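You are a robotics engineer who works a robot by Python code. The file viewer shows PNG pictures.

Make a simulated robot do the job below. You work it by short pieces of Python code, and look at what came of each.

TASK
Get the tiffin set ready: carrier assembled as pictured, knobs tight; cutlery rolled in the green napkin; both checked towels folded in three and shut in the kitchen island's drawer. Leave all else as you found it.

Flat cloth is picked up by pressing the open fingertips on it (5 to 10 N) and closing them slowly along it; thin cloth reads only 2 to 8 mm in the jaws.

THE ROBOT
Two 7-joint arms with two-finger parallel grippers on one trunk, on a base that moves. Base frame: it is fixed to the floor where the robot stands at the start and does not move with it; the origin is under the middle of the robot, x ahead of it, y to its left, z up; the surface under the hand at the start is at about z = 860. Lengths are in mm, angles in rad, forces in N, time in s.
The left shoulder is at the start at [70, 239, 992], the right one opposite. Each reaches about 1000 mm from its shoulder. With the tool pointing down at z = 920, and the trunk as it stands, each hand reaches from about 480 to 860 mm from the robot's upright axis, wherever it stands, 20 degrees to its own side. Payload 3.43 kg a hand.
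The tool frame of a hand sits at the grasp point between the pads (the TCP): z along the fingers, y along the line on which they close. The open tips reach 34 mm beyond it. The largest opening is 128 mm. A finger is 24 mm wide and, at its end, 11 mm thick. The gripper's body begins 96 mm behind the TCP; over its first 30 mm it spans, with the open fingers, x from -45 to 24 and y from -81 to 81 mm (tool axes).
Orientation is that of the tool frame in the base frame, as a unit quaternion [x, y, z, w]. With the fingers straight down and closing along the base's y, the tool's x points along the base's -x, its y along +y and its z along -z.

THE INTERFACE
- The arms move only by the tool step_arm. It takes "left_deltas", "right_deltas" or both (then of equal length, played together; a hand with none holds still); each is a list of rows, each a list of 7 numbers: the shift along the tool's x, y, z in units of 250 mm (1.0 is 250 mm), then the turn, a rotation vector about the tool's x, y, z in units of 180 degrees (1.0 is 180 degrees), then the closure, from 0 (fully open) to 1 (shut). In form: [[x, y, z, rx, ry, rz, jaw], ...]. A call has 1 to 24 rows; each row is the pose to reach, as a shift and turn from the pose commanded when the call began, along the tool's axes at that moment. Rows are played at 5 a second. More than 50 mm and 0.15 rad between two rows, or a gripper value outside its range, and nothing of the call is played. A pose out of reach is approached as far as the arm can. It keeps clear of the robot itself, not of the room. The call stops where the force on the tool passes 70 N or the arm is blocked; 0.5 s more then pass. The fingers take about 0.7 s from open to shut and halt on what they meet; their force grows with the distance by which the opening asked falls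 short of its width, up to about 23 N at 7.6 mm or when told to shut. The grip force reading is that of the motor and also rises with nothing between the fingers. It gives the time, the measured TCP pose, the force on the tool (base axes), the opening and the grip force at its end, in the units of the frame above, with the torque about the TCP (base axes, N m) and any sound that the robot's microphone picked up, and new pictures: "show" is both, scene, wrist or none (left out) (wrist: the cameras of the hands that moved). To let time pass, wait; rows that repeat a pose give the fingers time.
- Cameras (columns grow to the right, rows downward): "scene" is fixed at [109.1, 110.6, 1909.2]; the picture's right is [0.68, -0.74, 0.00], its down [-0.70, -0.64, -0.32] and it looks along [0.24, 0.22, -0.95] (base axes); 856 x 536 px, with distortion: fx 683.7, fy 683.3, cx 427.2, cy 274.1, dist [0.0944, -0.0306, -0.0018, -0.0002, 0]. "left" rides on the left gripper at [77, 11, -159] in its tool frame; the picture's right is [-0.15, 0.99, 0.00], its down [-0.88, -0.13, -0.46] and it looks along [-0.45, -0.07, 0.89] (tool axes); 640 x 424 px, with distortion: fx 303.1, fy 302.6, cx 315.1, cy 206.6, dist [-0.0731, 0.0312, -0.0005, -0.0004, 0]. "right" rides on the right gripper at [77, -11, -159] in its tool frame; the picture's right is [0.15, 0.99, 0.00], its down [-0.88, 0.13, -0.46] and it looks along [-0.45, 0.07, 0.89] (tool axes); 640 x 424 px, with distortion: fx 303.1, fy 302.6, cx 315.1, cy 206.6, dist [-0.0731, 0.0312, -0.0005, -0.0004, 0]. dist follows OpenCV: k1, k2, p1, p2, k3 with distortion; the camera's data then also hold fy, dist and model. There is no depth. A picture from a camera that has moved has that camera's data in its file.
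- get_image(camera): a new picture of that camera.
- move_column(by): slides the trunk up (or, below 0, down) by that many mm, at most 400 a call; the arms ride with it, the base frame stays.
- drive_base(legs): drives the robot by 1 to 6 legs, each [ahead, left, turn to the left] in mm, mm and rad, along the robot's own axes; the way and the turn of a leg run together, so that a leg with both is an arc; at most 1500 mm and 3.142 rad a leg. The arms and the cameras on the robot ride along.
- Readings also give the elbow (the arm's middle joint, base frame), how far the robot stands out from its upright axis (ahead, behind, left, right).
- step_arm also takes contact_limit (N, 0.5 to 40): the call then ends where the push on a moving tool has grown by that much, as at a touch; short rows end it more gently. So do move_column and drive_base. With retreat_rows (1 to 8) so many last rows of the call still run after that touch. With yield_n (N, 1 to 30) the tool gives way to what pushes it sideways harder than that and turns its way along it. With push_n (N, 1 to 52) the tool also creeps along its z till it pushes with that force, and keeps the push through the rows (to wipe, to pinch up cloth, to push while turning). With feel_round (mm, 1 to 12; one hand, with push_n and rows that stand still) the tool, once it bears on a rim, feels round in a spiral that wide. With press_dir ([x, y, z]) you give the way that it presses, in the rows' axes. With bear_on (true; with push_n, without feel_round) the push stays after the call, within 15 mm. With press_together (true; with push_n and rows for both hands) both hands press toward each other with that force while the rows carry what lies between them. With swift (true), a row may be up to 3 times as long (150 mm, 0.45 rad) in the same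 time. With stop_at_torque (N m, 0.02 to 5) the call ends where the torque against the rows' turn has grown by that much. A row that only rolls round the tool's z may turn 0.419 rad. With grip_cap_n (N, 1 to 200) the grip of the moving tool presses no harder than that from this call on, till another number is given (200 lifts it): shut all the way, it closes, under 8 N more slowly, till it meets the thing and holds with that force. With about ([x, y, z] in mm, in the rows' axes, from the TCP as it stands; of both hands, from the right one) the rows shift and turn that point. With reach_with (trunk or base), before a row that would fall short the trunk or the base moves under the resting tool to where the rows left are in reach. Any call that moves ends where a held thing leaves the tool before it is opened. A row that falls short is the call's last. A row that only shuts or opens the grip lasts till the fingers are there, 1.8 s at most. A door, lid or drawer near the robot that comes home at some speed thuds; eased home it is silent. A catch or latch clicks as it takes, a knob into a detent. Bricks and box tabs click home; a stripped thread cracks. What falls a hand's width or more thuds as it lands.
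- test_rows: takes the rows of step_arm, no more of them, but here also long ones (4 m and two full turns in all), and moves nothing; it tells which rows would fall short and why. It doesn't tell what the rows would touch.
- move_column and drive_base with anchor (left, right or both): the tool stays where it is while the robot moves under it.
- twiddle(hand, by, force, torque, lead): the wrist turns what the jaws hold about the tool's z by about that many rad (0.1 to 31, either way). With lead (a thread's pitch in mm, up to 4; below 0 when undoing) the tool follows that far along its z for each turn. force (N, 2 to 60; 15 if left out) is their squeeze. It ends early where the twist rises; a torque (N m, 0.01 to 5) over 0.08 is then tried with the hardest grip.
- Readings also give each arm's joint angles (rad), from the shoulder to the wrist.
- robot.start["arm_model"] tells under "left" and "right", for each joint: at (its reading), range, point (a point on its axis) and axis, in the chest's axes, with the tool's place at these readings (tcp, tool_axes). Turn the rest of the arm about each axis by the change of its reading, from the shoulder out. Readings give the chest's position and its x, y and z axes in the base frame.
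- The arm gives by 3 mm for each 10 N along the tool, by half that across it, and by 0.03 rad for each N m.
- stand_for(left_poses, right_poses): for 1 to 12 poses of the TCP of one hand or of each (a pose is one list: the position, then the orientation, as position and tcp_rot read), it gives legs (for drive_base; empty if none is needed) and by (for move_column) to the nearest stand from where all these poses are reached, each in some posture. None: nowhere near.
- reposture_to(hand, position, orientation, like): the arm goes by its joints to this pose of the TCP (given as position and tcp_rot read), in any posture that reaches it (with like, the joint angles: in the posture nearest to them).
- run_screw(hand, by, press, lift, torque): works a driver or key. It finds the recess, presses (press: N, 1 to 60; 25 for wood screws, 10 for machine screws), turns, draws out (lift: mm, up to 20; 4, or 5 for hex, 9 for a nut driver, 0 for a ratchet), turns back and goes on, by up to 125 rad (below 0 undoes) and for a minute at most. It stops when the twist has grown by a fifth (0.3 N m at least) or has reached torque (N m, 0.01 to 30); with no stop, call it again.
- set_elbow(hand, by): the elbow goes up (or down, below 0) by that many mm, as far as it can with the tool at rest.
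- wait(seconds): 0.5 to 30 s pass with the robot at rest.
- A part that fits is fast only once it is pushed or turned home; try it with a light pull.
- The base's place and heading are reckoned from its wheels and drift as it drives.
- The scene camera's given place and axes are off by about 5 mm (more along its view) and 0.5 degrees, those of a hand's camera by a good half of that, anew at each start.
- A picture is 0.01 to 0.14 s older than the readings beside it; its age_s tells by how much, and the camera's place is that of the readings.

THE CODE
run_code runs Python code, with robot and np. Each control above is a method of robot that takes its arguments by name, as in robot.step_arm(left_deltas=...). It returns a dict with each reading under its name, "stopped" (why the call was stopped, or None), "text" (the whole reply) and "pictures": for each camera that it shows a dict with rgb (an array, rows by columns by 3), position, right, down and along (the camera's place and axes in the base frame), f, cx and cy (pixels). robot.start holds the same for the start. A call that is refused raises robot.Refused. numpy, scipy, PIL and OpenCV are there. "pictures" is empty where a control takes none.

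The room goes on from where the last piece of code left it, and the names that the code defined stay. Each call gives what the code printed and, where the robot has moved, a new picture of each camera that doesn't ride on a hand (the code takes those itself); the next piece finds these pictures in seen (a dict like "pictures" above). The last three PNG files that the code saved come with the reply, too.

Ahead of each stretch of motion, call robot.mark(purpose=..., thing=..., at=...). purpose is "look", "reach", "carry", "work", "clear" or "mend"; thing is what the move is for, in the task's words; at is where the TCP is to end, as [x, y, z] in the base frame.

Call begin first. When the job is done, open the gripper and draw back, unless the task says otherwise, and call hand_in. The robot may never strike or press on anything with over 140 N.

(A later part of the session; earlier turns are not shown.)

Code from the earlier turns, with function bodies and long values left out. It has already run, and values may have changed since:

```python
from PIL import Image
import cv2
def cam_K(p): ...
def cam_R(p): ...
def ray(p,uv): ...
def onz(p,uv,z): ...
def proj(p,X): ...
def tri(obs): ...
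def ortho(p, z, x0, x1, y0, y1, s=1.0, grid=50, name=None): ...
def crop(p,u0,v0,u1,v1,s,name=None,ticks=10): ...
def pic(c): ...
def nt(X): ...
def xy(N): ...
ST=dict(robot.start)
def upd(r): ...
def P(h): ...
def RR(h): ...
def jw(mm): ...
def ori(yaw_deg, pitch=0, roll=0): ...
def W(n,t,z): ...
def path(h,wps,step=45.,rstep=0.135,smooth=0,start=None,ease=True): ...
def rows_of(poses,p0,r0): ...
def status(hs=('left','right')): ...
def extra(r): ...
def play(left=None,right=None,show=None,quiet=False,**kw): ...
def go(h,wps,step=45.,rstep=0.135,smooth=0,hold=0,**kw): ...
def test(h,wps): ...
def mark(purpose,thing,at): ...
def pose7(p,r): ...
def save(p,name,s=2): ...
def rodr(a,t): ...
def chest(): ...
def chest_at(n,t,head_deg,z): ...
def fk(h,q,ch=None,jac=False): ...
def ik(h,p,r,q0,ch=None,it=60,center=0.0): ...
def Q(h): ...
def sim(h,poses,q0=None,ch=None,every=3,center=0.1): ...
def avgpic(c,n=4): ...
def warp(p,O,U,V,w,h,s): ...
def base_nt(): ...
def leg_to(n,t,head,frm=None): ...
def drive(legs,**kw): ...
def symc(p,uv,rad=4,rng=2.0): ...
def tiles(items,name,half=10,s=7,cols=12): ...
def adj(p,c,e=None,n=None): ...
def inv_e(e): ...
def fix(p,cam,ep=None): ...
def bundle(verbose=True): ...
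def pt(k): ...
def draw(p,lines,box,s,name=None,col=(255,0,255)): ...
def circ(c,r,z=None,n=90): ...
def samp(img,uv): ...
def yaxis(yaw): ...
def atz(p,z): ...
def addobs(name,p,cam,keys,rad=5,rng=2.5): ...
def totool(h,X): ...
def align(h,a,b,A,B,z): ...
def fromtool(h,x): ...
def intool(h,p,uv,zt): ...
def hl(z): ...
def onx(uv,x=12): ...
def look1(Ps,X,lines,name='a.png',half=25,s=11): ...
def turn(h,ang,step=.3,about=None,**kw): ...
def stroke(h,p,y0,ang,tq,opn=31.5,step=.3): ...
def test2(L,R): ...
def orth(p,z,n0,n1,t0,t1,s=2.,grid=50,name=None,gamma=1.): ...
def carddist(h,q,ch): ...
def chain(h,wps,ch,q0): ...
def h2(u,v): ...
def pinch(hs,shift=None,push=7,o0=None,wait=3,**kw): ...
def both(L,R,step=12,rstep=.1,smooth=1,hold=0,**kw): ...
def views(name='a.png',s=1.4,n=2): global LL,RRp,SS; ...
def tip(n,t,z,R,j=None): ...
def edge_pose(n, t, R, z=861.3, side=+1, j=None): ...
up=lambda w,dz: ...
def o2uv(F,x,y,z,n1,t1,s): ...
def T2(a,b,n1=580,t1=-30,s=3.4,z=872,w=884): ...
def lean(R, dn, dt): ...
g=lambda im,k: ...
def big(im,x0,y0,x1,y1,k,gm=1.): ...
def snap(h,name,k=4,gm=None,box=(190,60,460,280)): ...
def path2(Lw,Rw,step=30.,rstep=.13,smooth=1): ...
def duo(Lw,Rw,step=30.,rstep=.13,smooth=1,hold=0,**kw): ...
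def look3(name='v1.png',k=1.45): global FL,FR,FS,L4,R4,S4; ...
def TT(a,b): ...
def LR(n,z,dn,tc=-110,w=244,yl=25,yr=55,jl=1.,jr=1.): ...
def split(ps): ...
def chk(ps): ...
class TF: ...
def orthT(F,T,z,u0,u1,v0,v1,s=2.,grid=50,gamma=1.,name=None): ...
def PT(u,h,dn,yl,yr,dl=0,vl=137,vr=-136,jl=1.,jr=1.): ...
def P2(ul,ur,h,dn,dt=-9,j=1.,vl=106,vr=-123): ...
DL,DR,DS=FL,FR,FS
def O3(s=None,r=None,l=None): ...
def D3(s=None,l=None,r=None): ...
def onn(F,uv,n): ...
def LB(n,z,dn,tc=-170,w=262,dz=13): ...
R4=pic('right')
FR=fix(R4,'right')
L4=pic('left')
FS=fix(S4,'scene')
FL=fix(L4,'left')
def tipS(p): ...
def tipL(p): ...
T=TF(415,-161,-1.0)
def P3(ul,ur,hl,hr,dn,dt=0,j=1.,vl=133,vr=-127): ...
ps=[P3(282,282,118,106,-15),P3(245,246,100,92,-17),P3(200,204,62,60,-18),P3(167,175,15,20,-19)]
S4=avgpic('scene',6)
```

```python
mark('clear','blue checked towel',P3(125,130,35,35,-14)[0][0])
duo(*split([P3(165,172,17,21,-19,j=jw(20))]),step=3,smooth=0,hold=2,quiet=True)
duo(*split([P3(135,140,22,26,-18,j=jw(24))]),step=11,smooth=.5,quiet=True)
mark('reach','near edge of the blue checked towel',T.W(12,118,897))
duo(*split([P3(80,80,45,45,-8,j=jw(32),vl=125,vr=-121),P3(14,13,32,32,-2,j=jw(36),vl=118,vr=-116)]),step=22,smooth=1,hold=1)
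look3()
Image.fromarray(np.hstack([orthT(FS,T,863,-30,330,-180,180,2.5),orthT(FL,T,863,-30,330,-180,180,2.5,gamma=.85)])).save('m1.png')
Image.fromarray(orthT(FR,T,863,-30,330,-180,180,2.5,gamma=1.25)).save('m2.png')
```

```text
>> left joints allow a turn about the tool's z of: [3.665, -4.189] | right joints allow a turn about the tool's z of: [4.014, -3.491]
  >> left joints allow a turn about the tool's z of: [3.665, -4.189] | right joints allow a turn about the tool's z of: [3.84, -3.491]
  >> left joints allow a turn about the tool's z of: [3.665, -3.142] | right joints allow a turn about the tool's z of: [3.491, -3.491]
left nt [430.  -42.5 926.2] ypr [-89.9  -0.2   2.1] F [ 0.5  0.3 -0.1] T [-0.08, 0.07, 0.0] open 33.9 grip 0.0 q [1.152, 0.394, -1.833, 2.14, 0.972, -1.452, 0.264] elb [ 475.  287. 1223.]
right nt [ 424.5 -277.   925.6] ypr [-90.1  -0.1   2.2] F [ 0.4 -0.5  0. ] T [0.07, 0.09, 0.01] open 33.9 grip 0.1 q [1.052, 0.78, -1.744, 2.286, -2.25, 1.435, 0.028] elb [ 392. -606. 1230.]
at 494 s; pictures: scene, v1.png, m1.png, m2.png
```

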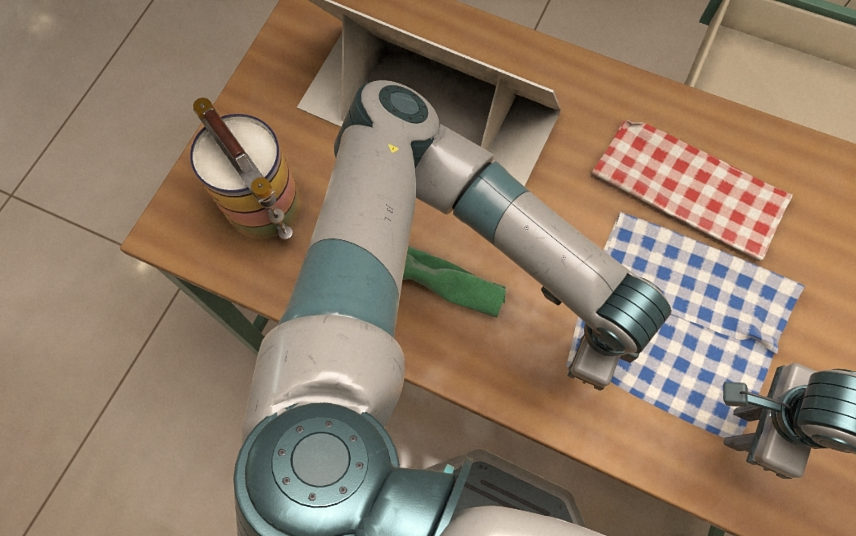

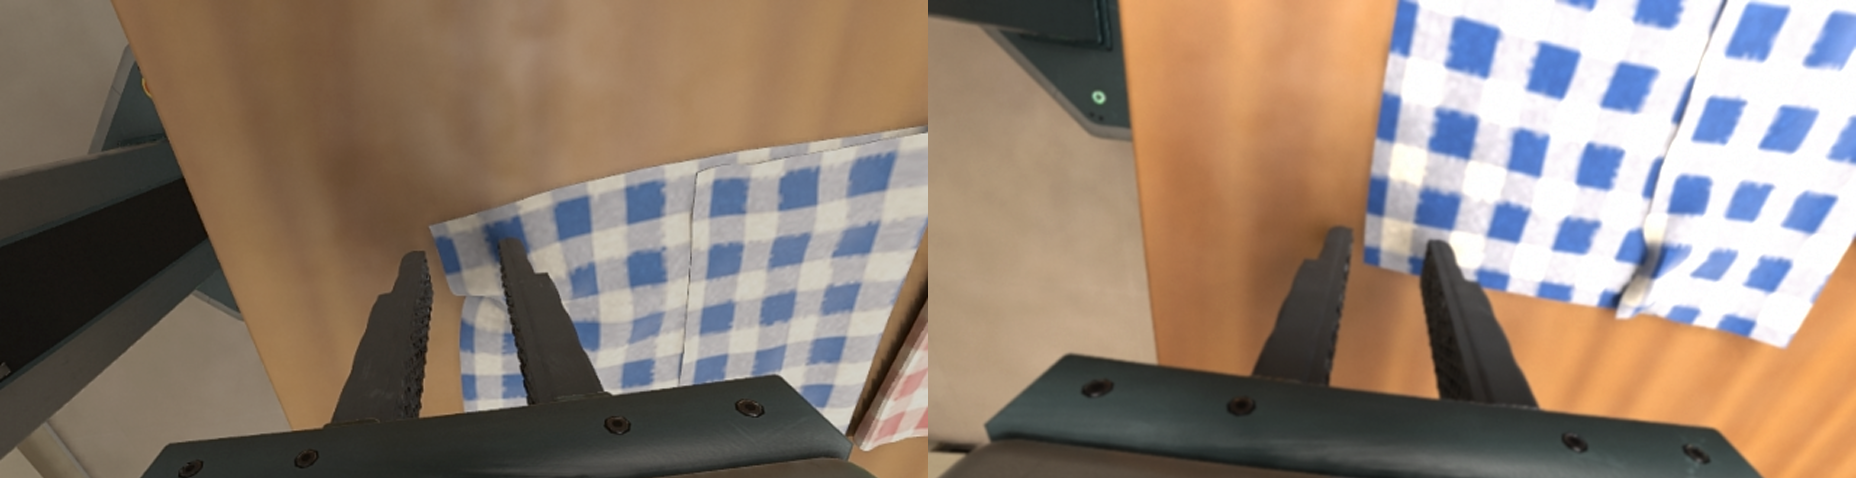

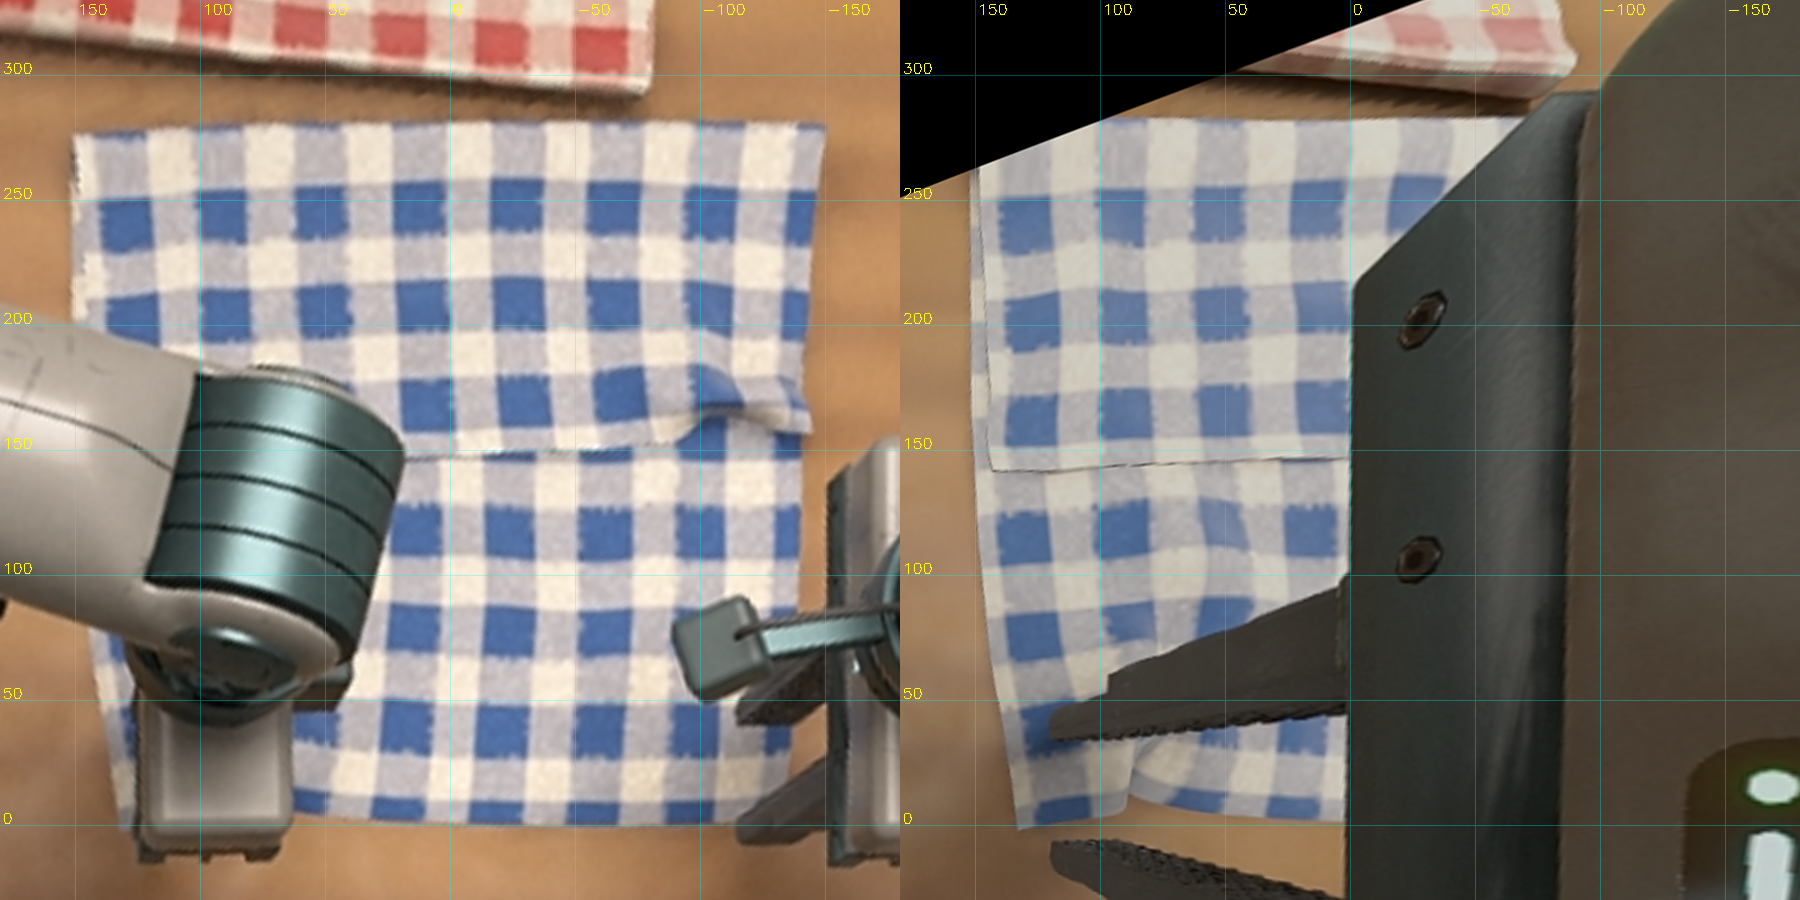

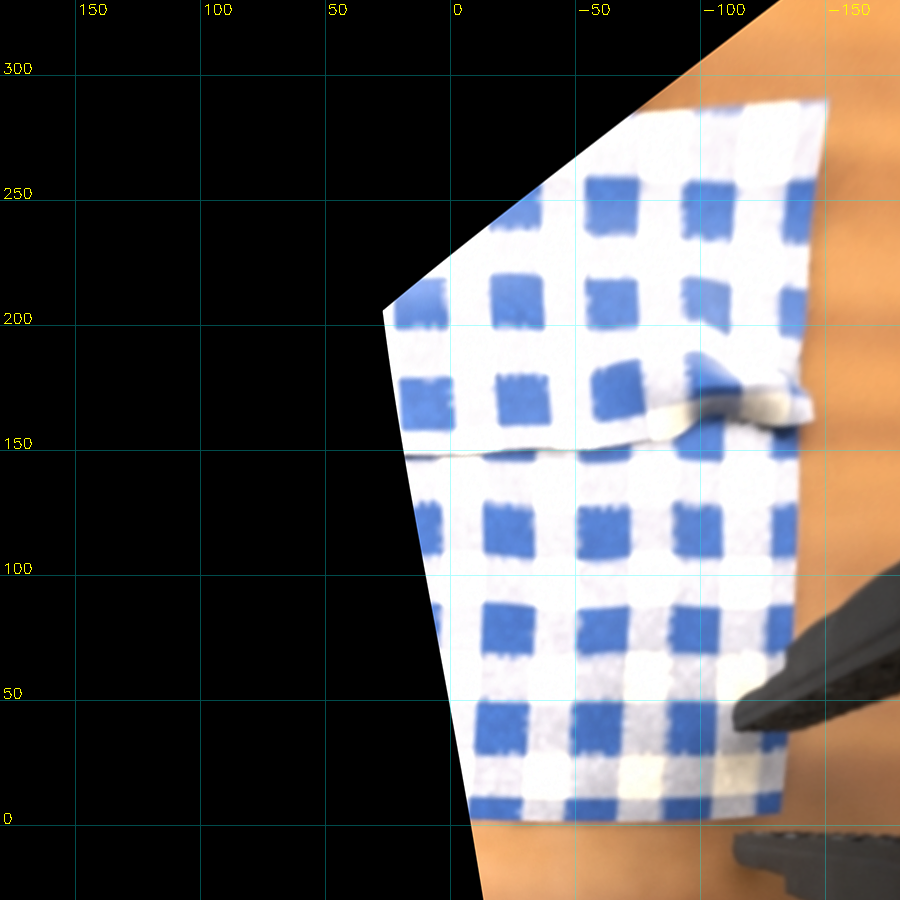

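```python
RP=T.R(-89,-2,0)
duo([T.tip(12,119,863.5,RP,jw(36))],[T.tip(14,-117,863.5,RP,jw(36))],step=12,smooth=.5,quiet=True)
du=T.W(1,0,0)-T.W(0,0,0)
pinch(('left','right'),{'left':du*11,'right':du*11},push=6)
a=snap('right',None,3,box=(190,60,460,280));b=snap('left',None,3,box=(190,60,460,280))
Image.fromarray(np.hstack([b,a])).save('m1.png')
```

```text
>> left joints allow a turn about the tool's z of: [3.665, -3.316] | right joints allow a turn about the tool's z of: [3.665, -3.491]
  >> left joints allow a turn about the tool's z of: [3.665, -3.491] | right joints allow a turn about the tool's z of: [3.665, -3.491]
left nt [437.9 -43.7 895.5] ypr [-89.9  -0.2   1.9] F [-1.8  0.7  4.7] T [-0.06, -0.07, -0.01] open 2.9 grip 3.1 q [1.112, 0.389, -1.85, 2.058, 0.939, -1.403, 0.213] elb [ 468.  285. 1208.]
right nt [ 436.1 -278.   895.5] ypr [-90.1  -0.4   1.7] F [-2.1 -0.5  5.6] T [0.07, -0.02, 0.0] open 3.0 grip 5.2 q [1.019, 0.763, -1.751, 2.19, -2.265, 1.382, -0.028] elb [ 389. -601. 1218.]
at 499 s; pictures: scene, m1.png
```

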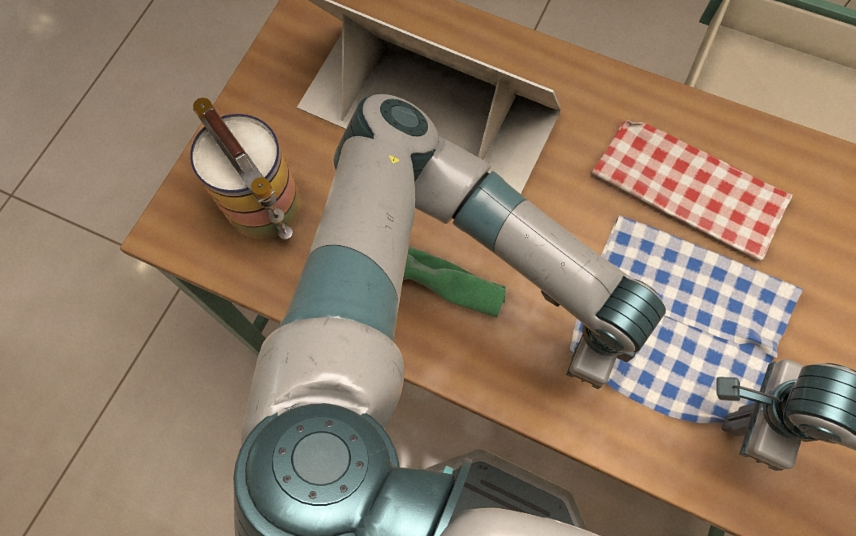

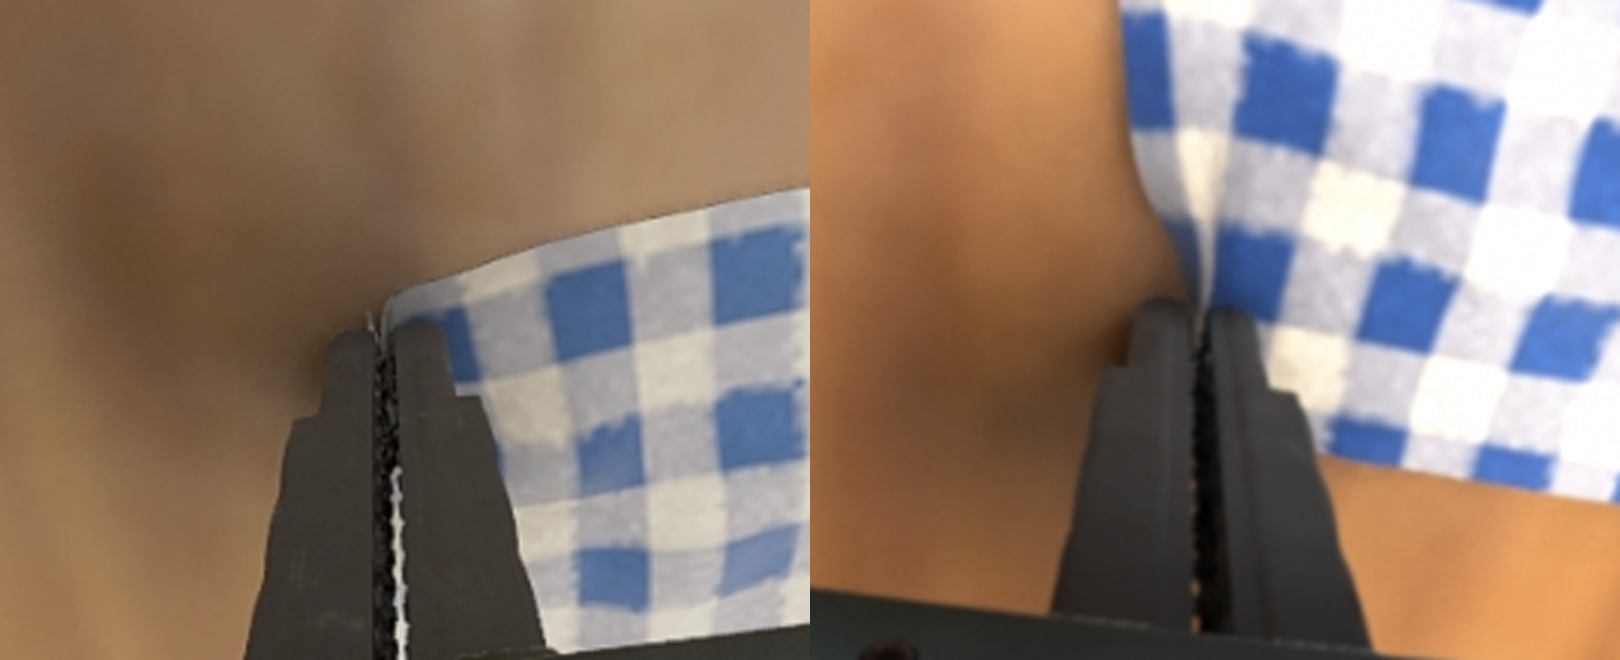

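```python
S4=avgpic('scene',3);FS=fix(S4,'scene');a=orthT(FS,T,865,-30,330,-180,180,2.5)
arc=[P3(38,39,38,38,-1,vl=126,vr=-121),P3(75,76,76,76,3,vl=133,vr=-125),P3(132,133,90,90,8,vl=134,vr=-125),P3(186,188,76,76,12,vl=134,vr=-126),P3(222,224,45,45,14,vl=134,vr=-126),P3(238,241,20,20,14,vl=134,vr=-126)]
test2(*[[w[:2] for w in x] for x in split(arc)])
mark('work','fold the blue checked towel in three',arc[-1][0][0])
duo(*split(arc),step=18,smooth=1,hold=1)
look3()
Image.fromarray(np.hstack([a,orthT(FS,T,868,-30,330,-180,180,2.5)])).save('m1.png')
Image.fromarray(np.hstack([orthT(FL,T,868,80,330,-180,180,2.5,gamma=.85),orthT(FR,T,868,80,330,-180,180,2.5,gamma=1.25)])).save('m2.png')
```

```text
every row is in reach
  >> left joints allow a turn about the tool's z of: [2.269, -3.665] | right joints allow a turn about the tool's z of: [3.84, -2.094]
left nt [664.5 -31.8 910.4] ypr [-90.2   0.3 -13.9] F [ 0.1 -0.9 -0.1] T [-0.03, 0.0, 0.01] open 2.9 grip 3.8 q [1.222, 0.215, -1.663, 1.124, 1.517, -1.424, -0.656] elb [ 505.  211. 1248.]
right nt [ 662.9 -291.8  910.7] ypr [-90.2   0.4 -14. ] F [0.8 1.6 0.6] T [-0.07, 0.09, 0.01] open 3.0 grip 4.7 q [1.194, 0.501, -1.606, 1.269, -1.649, 1.433, -0.791] elb [ 473. -504. 1251.]
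at 503 s; pictures: scene, v1.png, m1.png, m2.png
```

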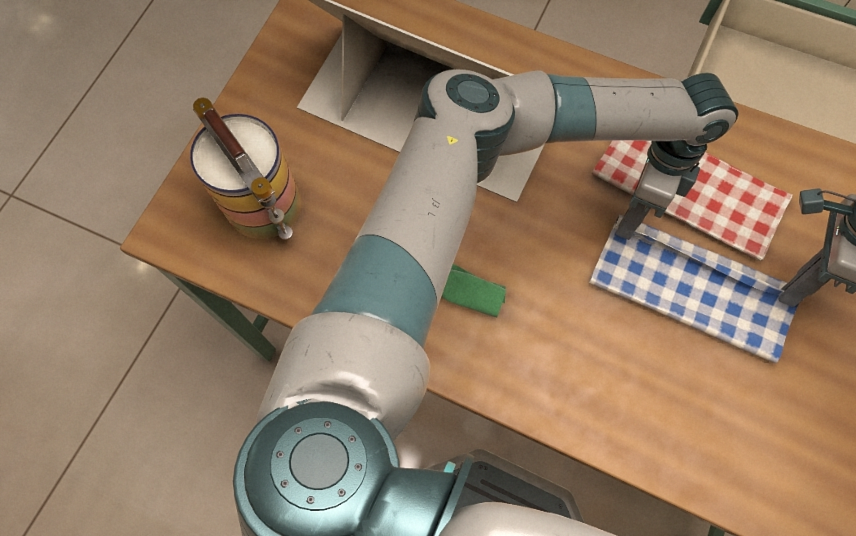

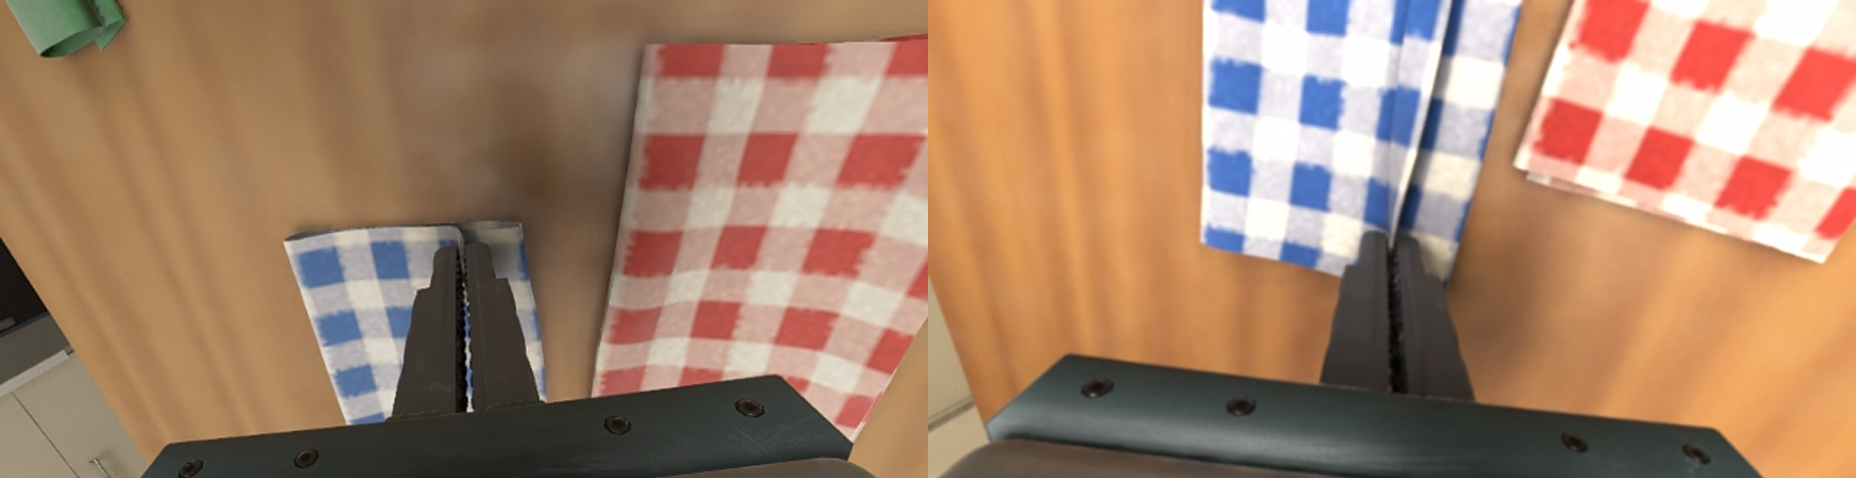

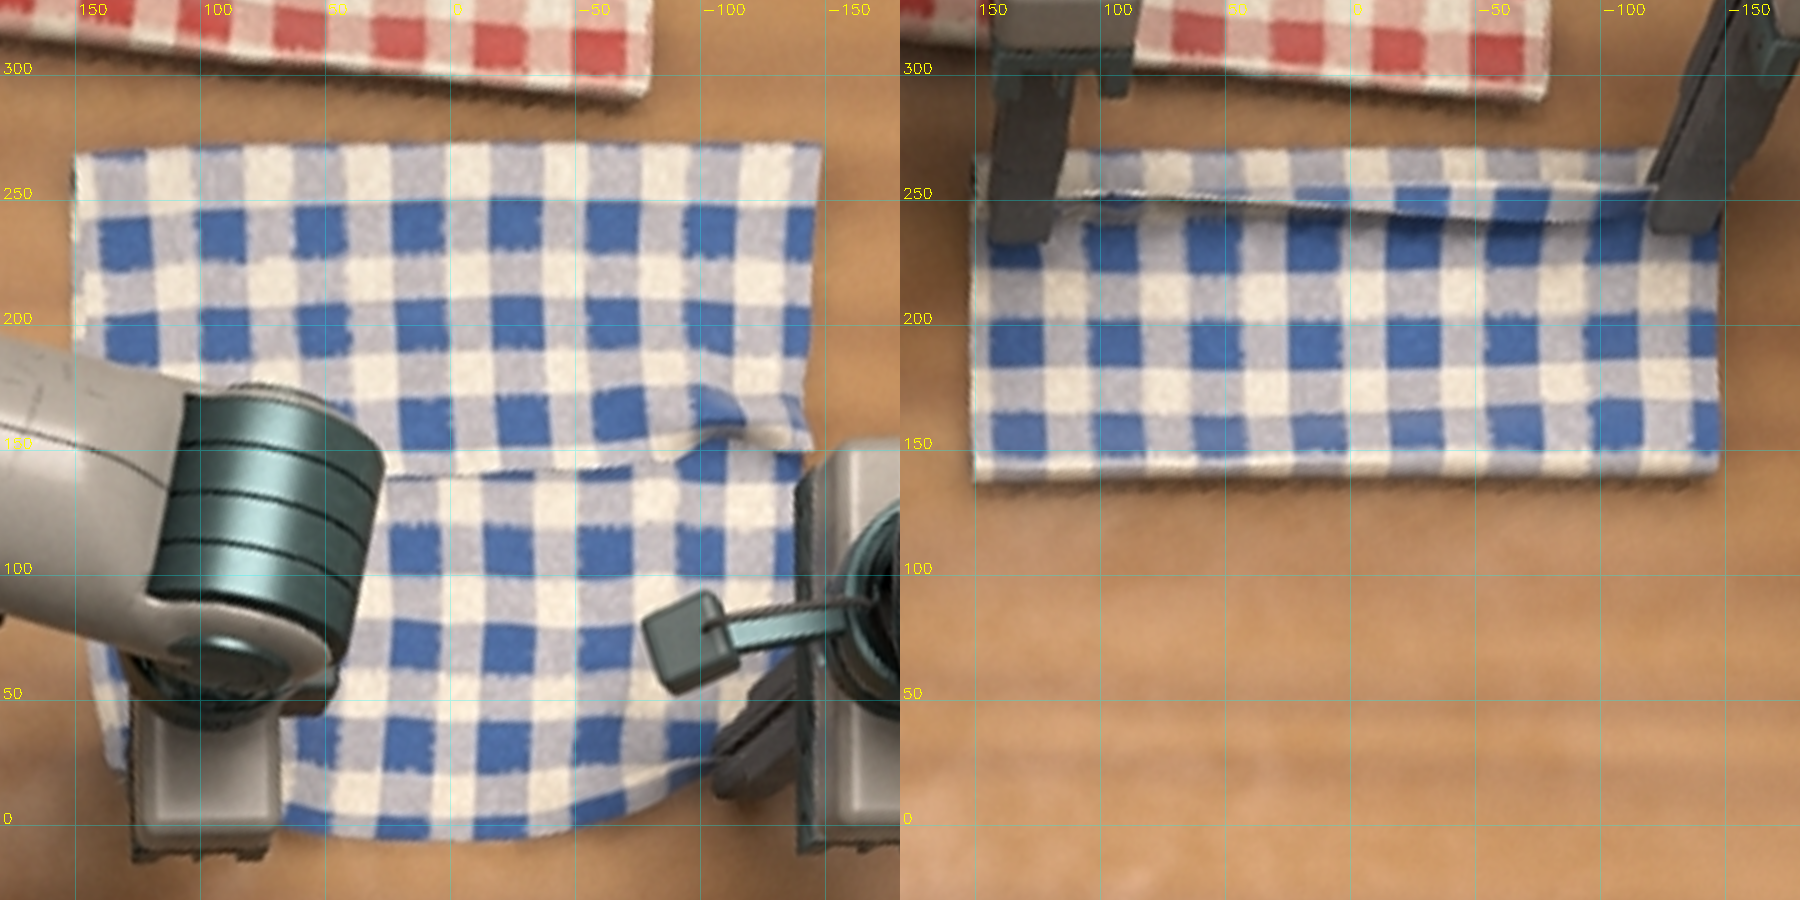

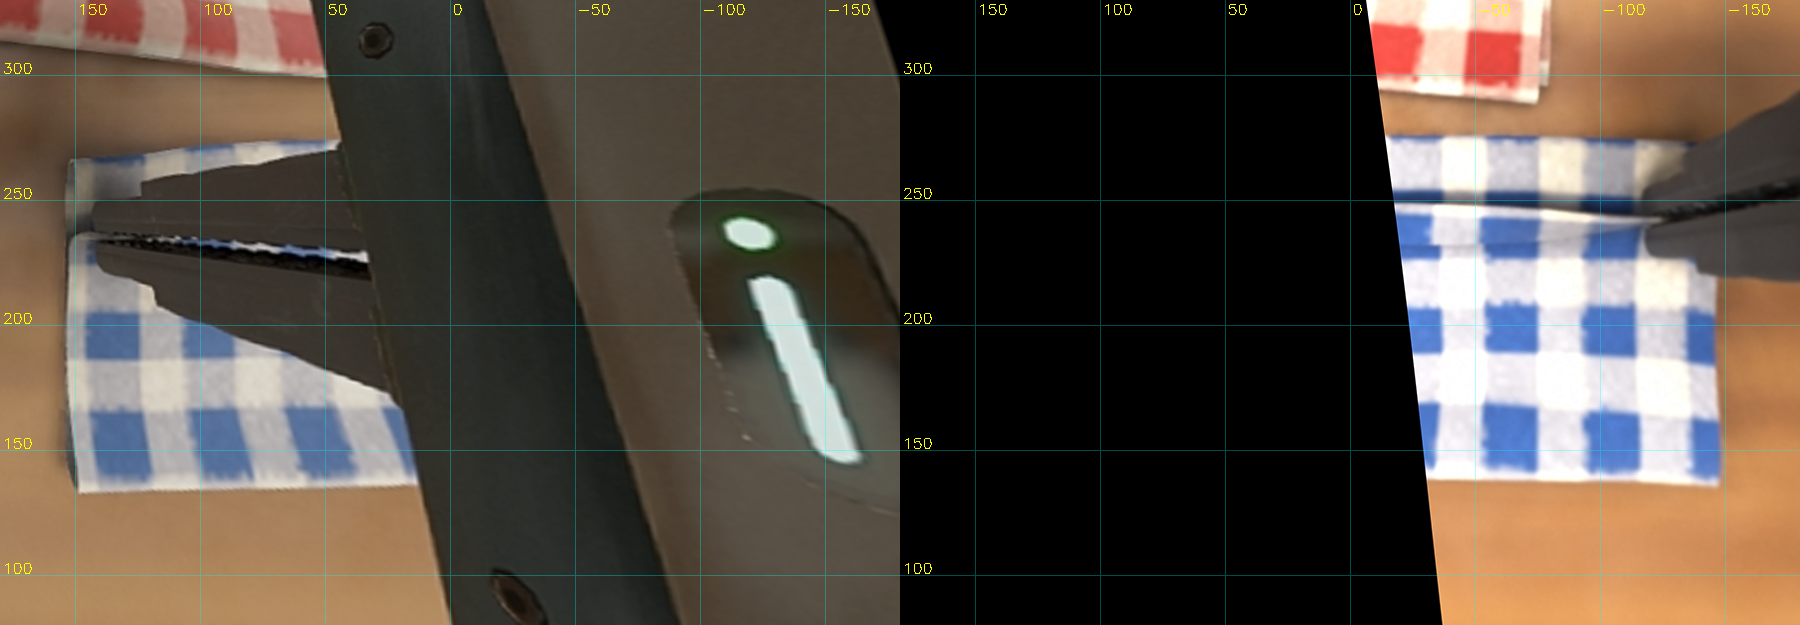

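```python
kk=dict(vl=134,vr=-126)
mark('clear','blue checked towel',P3(275,275,100,100,5,**kk)[0][0])
duo(*split([P3(240,243,22,22,14,j=jw(18),**kk)]),step=3,smooth=0,hold=2,quiet=True)
duo(*split([P3(262,264,23,24,13,j=jw(18),**kk),P3(276,277,38,40,10,j=jw(20),**kk),P3(270,270,110,110,0,j=jw(30),**kk)]),step=[9,12,24],smooth=1,hold=1)
look3()
Image.fromarray(np.hstack([orthT(FS,T,868,80,330,-180,180,2.5),orthT(FR,T,868,80,330,-180,180,2.5,gamma=1.25)])).save('m1.png')
```

```text
>> left joints allow a turn about the tool's z of: [2.269, -3.665] | right joints allow a turn about the tool's z of: [3.84, -2.094]
  >> left joints allow a turn about the tool's z of: [2.443, -3.491] | right joints allow a turn about the tool's z of: [3.665, -2.269]
left nt [ 688.1  -31.5 1003.5] ypr [-90.1   0.1  -0.2] F [-0.   0.5 -1.2] T [-0.09, -0.04, -0.03] open 29.0 grip 0.1 q [1.365, 0.318, -1.662, 1.433, 1.395, -1.393, -0.438] elb [ 514.  254. 1308.]
right nt [ 683.2 -291.  1004.5] ypr [-89.6  -0.2  -0. ] F [-0.3 -0.3 -0.1] T [0.08, -0.03, 0.0] open 29.0 grip 0.0 q [1.318, 0.614, -1.583, 1.574, -1.785, 1.414, -0.593] elb [ 467. -548. 1303.]
at 506 s; pictures: scene, v1.png, m1.png
```

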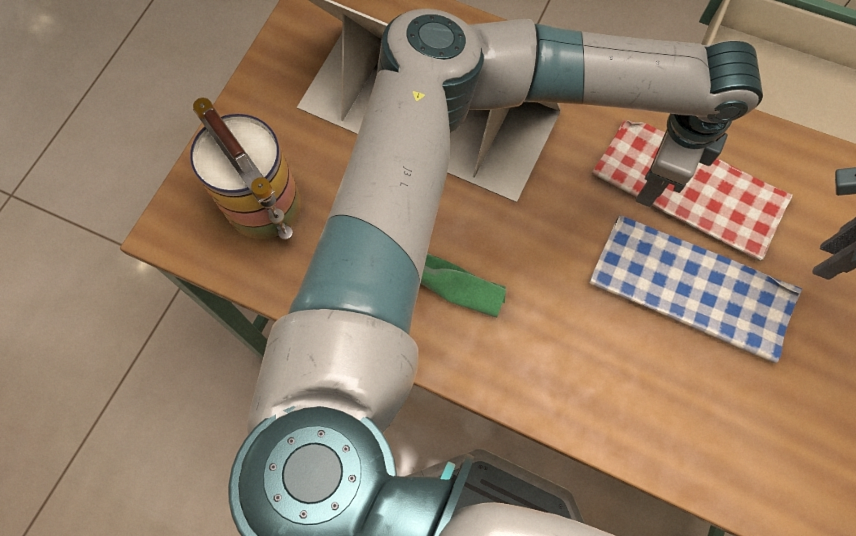

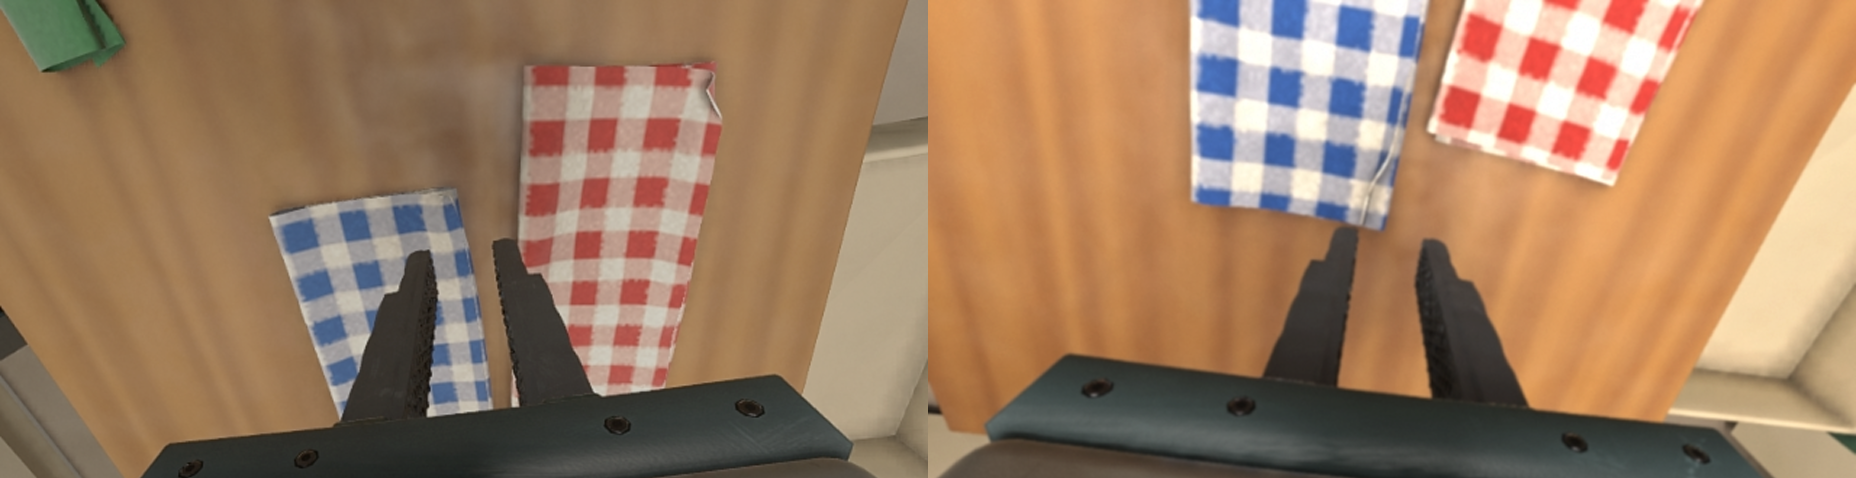

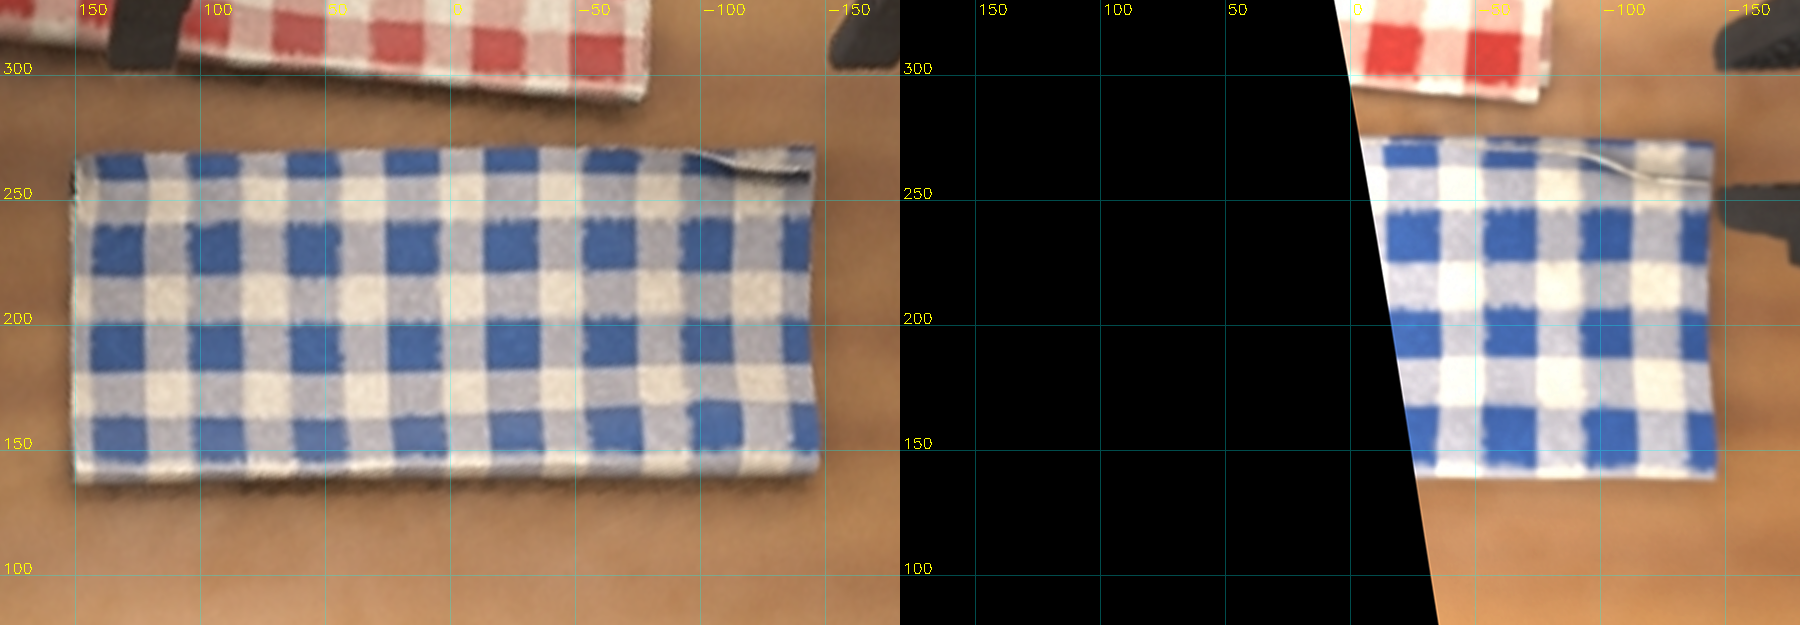

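```python
def camat(h,p,R):
    q=pic(h);R0=RR(h);p0=P(h);M=R*R0.inv()
    o=dict(q);o['position']=p+M.apply(np.array(q['position'])-p0)
    for k_ in ('right','down','along'): o[k_]=M.apply(np.array(q[k_]))
    return o
c1=camat('left',W(774.9,22.4,1095.6),lean(ori(25),-26,0));c2=camat('left',W(499.3,11.6,1355.5),ori(25.2));c3=camat('left',W(600.8,15.6,1240),ori(24.8))
for c,uv in ((c1,(42,152)),(c1,(20,130)),(c2,(22,288)),(c2,(8,268)),(c3,(7,290))):
    print([nt(onz(c,uv,z)).round() for z in (0,300,600)])
# drawer from the present views
Image.fromarray(big(L4,440,0,640,424,2.5,.85)).save('m1.png');Image.fromarray(big(R4,440,60,640,424,2.5,1.4)).save('m2.png')
for nm,uv in [('panel top inner L',(683,118)),('panel top outer L',(718,115)),('wall top L',(635,185))]:
    uv=(380+(uv[0]+.5)/3-.5,40+(uv[1]+.5)/3-.5);print(nm,[onn(DL,uv,n_) for n_ in (1225,1242,1261)])
print([nt(onz(DR,(380+320/3,790/3),z)).round() for z in (735,747)],[nt(onz(DR,(380+477/3,47/3),z)).round() for z in (735,747)])
import os;print(sorted(os.listdir('.'))[:80])
```

```text
[array([ 2376., -1543.,     0.]), array([ 1944., -1159.,   300.]), array([1511., -775.,  600.])]
[array([ 2209., -1595.,     0.]), array([ 1818., -1198.,   300.]), array([1427., -801.,  600.])]
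[array([ 2352., -1525.,     0.]), array([ 1970., -1226.,   300.]), array([1588., -926.,  600.])]
[array([ 2190., -1587.,     0.]), array([ 1840., -1275.,   300.]), array([1490., -963.,  600.])]
[array([ 2342., -1512.,     0.]), array([ 1952., -1189.,   300.]), array([1563., -866.,  600.])]
panel top inner L [array([1225. ,  -16.4,  843.6]), array([1242. ,  -19.1,  831.4]), array([1261. ,  -22.2,  817.6])]
panel top outer L [array([1225. ,  -17. ,  855.2]), array([1242. ,  -19.7,  843.4]), array([1261. ,  -22.8,  830.2])]
wall top L [array([1225. ,  -41.1,  826.8]), array([1242. ,  -44.9,  813.8]), array([1261. ,  -49.1,  799.3])]
[array([1235., -466.,  735.]), array([1221., -457.,  747.])] [array([1227.,  -55.,  735.]), array([1214.,  -59.,  747.])]
['.link', '.mark', '.new', '.shown', 'a.png', 'b.png', 'c.png', 'c1.png', 'c2.png', 'c3.png', 'card.png', 'card2.png', 'left0.png', 'm1.png', 'm2.png', 'm3.png', 'now.json', 'o.png', 'o2.png', 'o3.png', 'pics', 'printed.txt', 'right0.png', 'scene0.png', 't.png', 'v1.png', 'v2.png']
at 506 s; pictures: m1.png, m2.png
```

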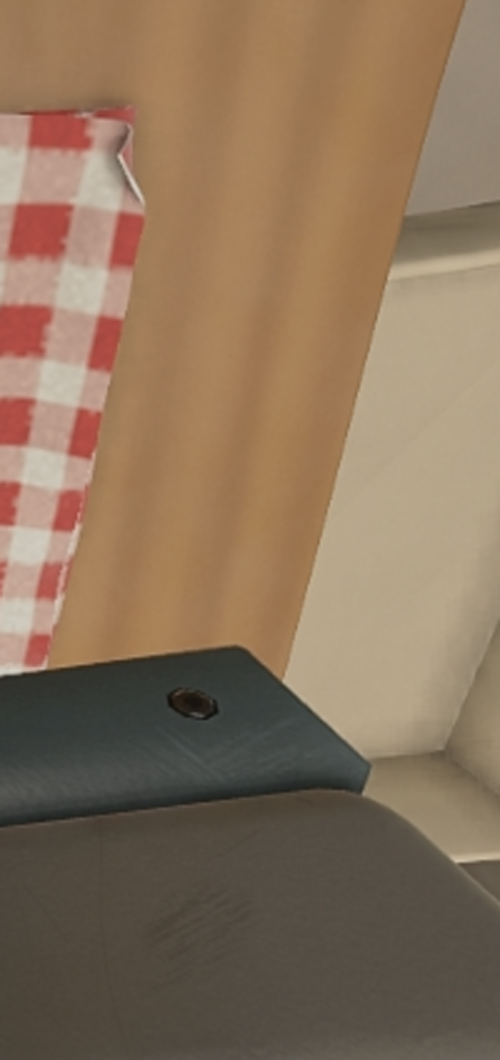

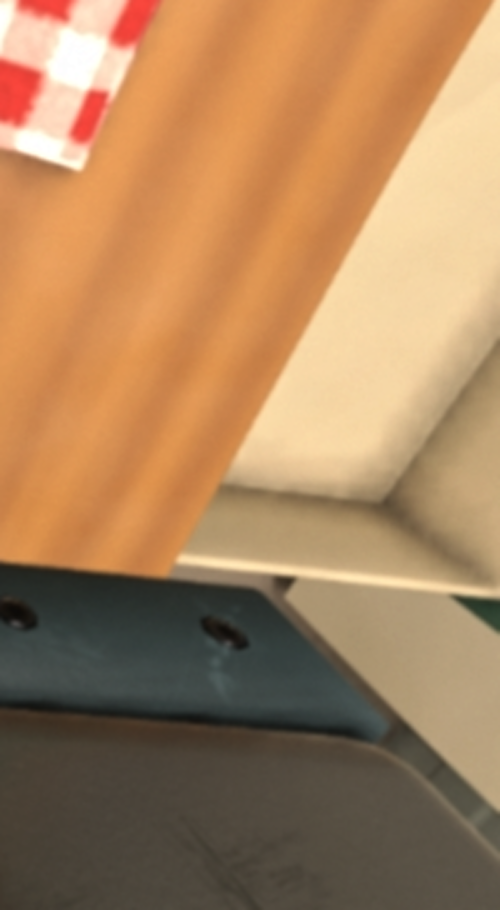

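```python
def simlegs(poses):
    cur=base_nt();legs=[];tr=[]
    for p in poses:
        l=leg_to(*p,frm=cur);legs.append(l)
        n,t,h=cur;h=np.radians(h)
        for i in range(40):
            hh=h+l[2]*(i+.5)/40;n+=(l[0]*np.cos(hh)-l[1]*np.sin(hh))/40;t+=(l[0]*np.sin(hh)+l[1]*np.cos(hh))/40;tr.append((n,t,np.degrees(h+l[2]*(i+1)/40)))
        cur=p
    return legs,np.array(tr)
poses=[(-45,-600,12),(420,-1015,86),(1020,-985,112),(1450,-520,170),(1440,-170,180)]
legs,tr=simlegs(poses);print(np.round(legs,2))
im=np.full((900,900,3),255,np.uint8);X=lambda n,t:(int(300-t*.33),int(740-n*.33))
cv2.rectangle(im,X(294,693),X(968,-575),(200,150,90),-1);cv2.rectangle(im,X(968,-20),X(1300,-500),(90,160,120),2)
cv2.line(im,X(-600,-1500),X(2085,-1500),(0,0,0),2);cv2.line(im,X(2085,900),X(2085,-1500),(0,0,0),2)
cv2.rectangle(im,X(640,563),X(832,143),(0,0,0),1)
for n,t,h in tr[::13]:
    a=np.radians(h);f=np.array([np.cos(a),np.sin(a)]);l=np.array([-f[1],f[0]]);c=np.array([n,t])
    cv2.polylines(im,[np.array([X(*(c+x*f+y*l)) for x,y in ((290,300),(290,-300),(-300,-300),(-300,300))])],True,(0,0,255),1)
    for y in (60,-200): cv2.circle(im,X(*(c+646*f+y*l)),4,(255,0,0),-1)
Image.fromarray(im).save('m1.png');print(tr[:,1].min(),ST['stands out'])
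```

```text
[[-1.3801e+02 -4.9827e+02  2.1000e-01]
 [-8.7300e+00 -6.6872e+02  1.2900e+00]
 [-6.4780e+01 -6.0246e+02  4.5000e-01]
 [-4.3370e+01 -6.5979e+02  1.0100e+00]
 [ 4.0520e+01 -3.4824e+02  1.7000e-01]]
-1035.8327791696881 [720.0, 300.0, 420.0, 530.0]
at 506 s; pictures: m1.png
```

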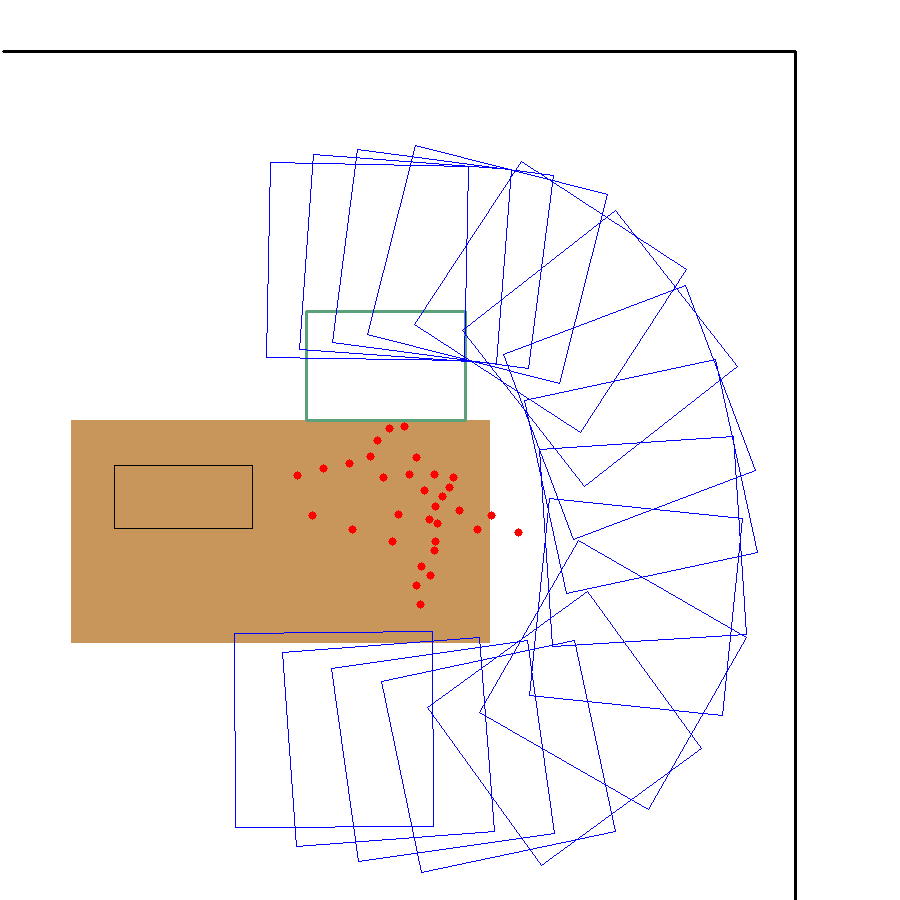

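```python
legs,tr=simlegs([(-120,-560,6),(380,-995,84),(680,-1000,92)]);print(np.round(legs,2),tr[:,1].min())
mark('reach','folded towels, from the drawer side of the island',W(845,-225,900))
r=drive(legs);print(r['text'][:600]);status()
look3()
```

```text
[[-1.8436e+02 -4.6014e+02  1.0000e-01]
 [ 4.9710e+01 -7.1510e+02  1.3600e+00]
 [ 5.4800e+00 -3.0024e+02  1.4000e-01]] -1003.0360888308855
  >> cut short: leg 2
base [  681.5 -1018.9    90. ] None [720.0, 300.0, 410.0, 540.0]
clock: 514.8
left_position: [708.5, -160.2, 1005.0]
left_tcp_rot: [-0.151, 0.988, -0.003, 0.0]
left_wrist_force: [-1.0, -0.1, -0.1]
left_ft_torque: [0.01, -0.19, -0.01]
left_opening: 29.0
left_grasp_force: 0.1
left_joint angles: [1.361, 0.318, -1.662, 1.429, 1.393, -1.389, -0.44]
left_elbow: [487.0, -412.0, 1307.0]
right_position: [957.5, -87.1, 1005.3]
right_tcp_rot: [-0.155, 0.988, -0.001, 0.0]
right_wrist_force: [0.2, 0.2, -0.3]
right_ft_torque: [-0.04, 0.03, 0.0]
right_opening: 29.0
right_grasp_force: 0.0
right_joint angles: [1.312, 0.614, -1.585, 1.571, -1.787, 1.41, -0.595]
right_elbow: 
left nt [ 625.8 -368.7 1005. ] ypr [-0.4  0.1 -0.3] F [-1.   0.2 -0.1] T [0.01, -0.19, -0.01] open 29.0 grip 0.1 q [1.361, 0.318, -1.662, 1.429, 1.393, -1.389, -0.44] elb [ 338. -541. 1307.]
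right nt [ 885.3 -375.1 1005.3] ypr [ 0.1  0.  -0.1] F [ 0.3  0.1 -0.3] T [-0.04, 0.03, 0.0] open 29.0 grip 0.0 q [1.312, 0.614, -1.585, 1.571, -1.787, 1.41, -0.595] elb [1139. -593. 1302.]
at 515 s; pictures: scene, v1.png
```

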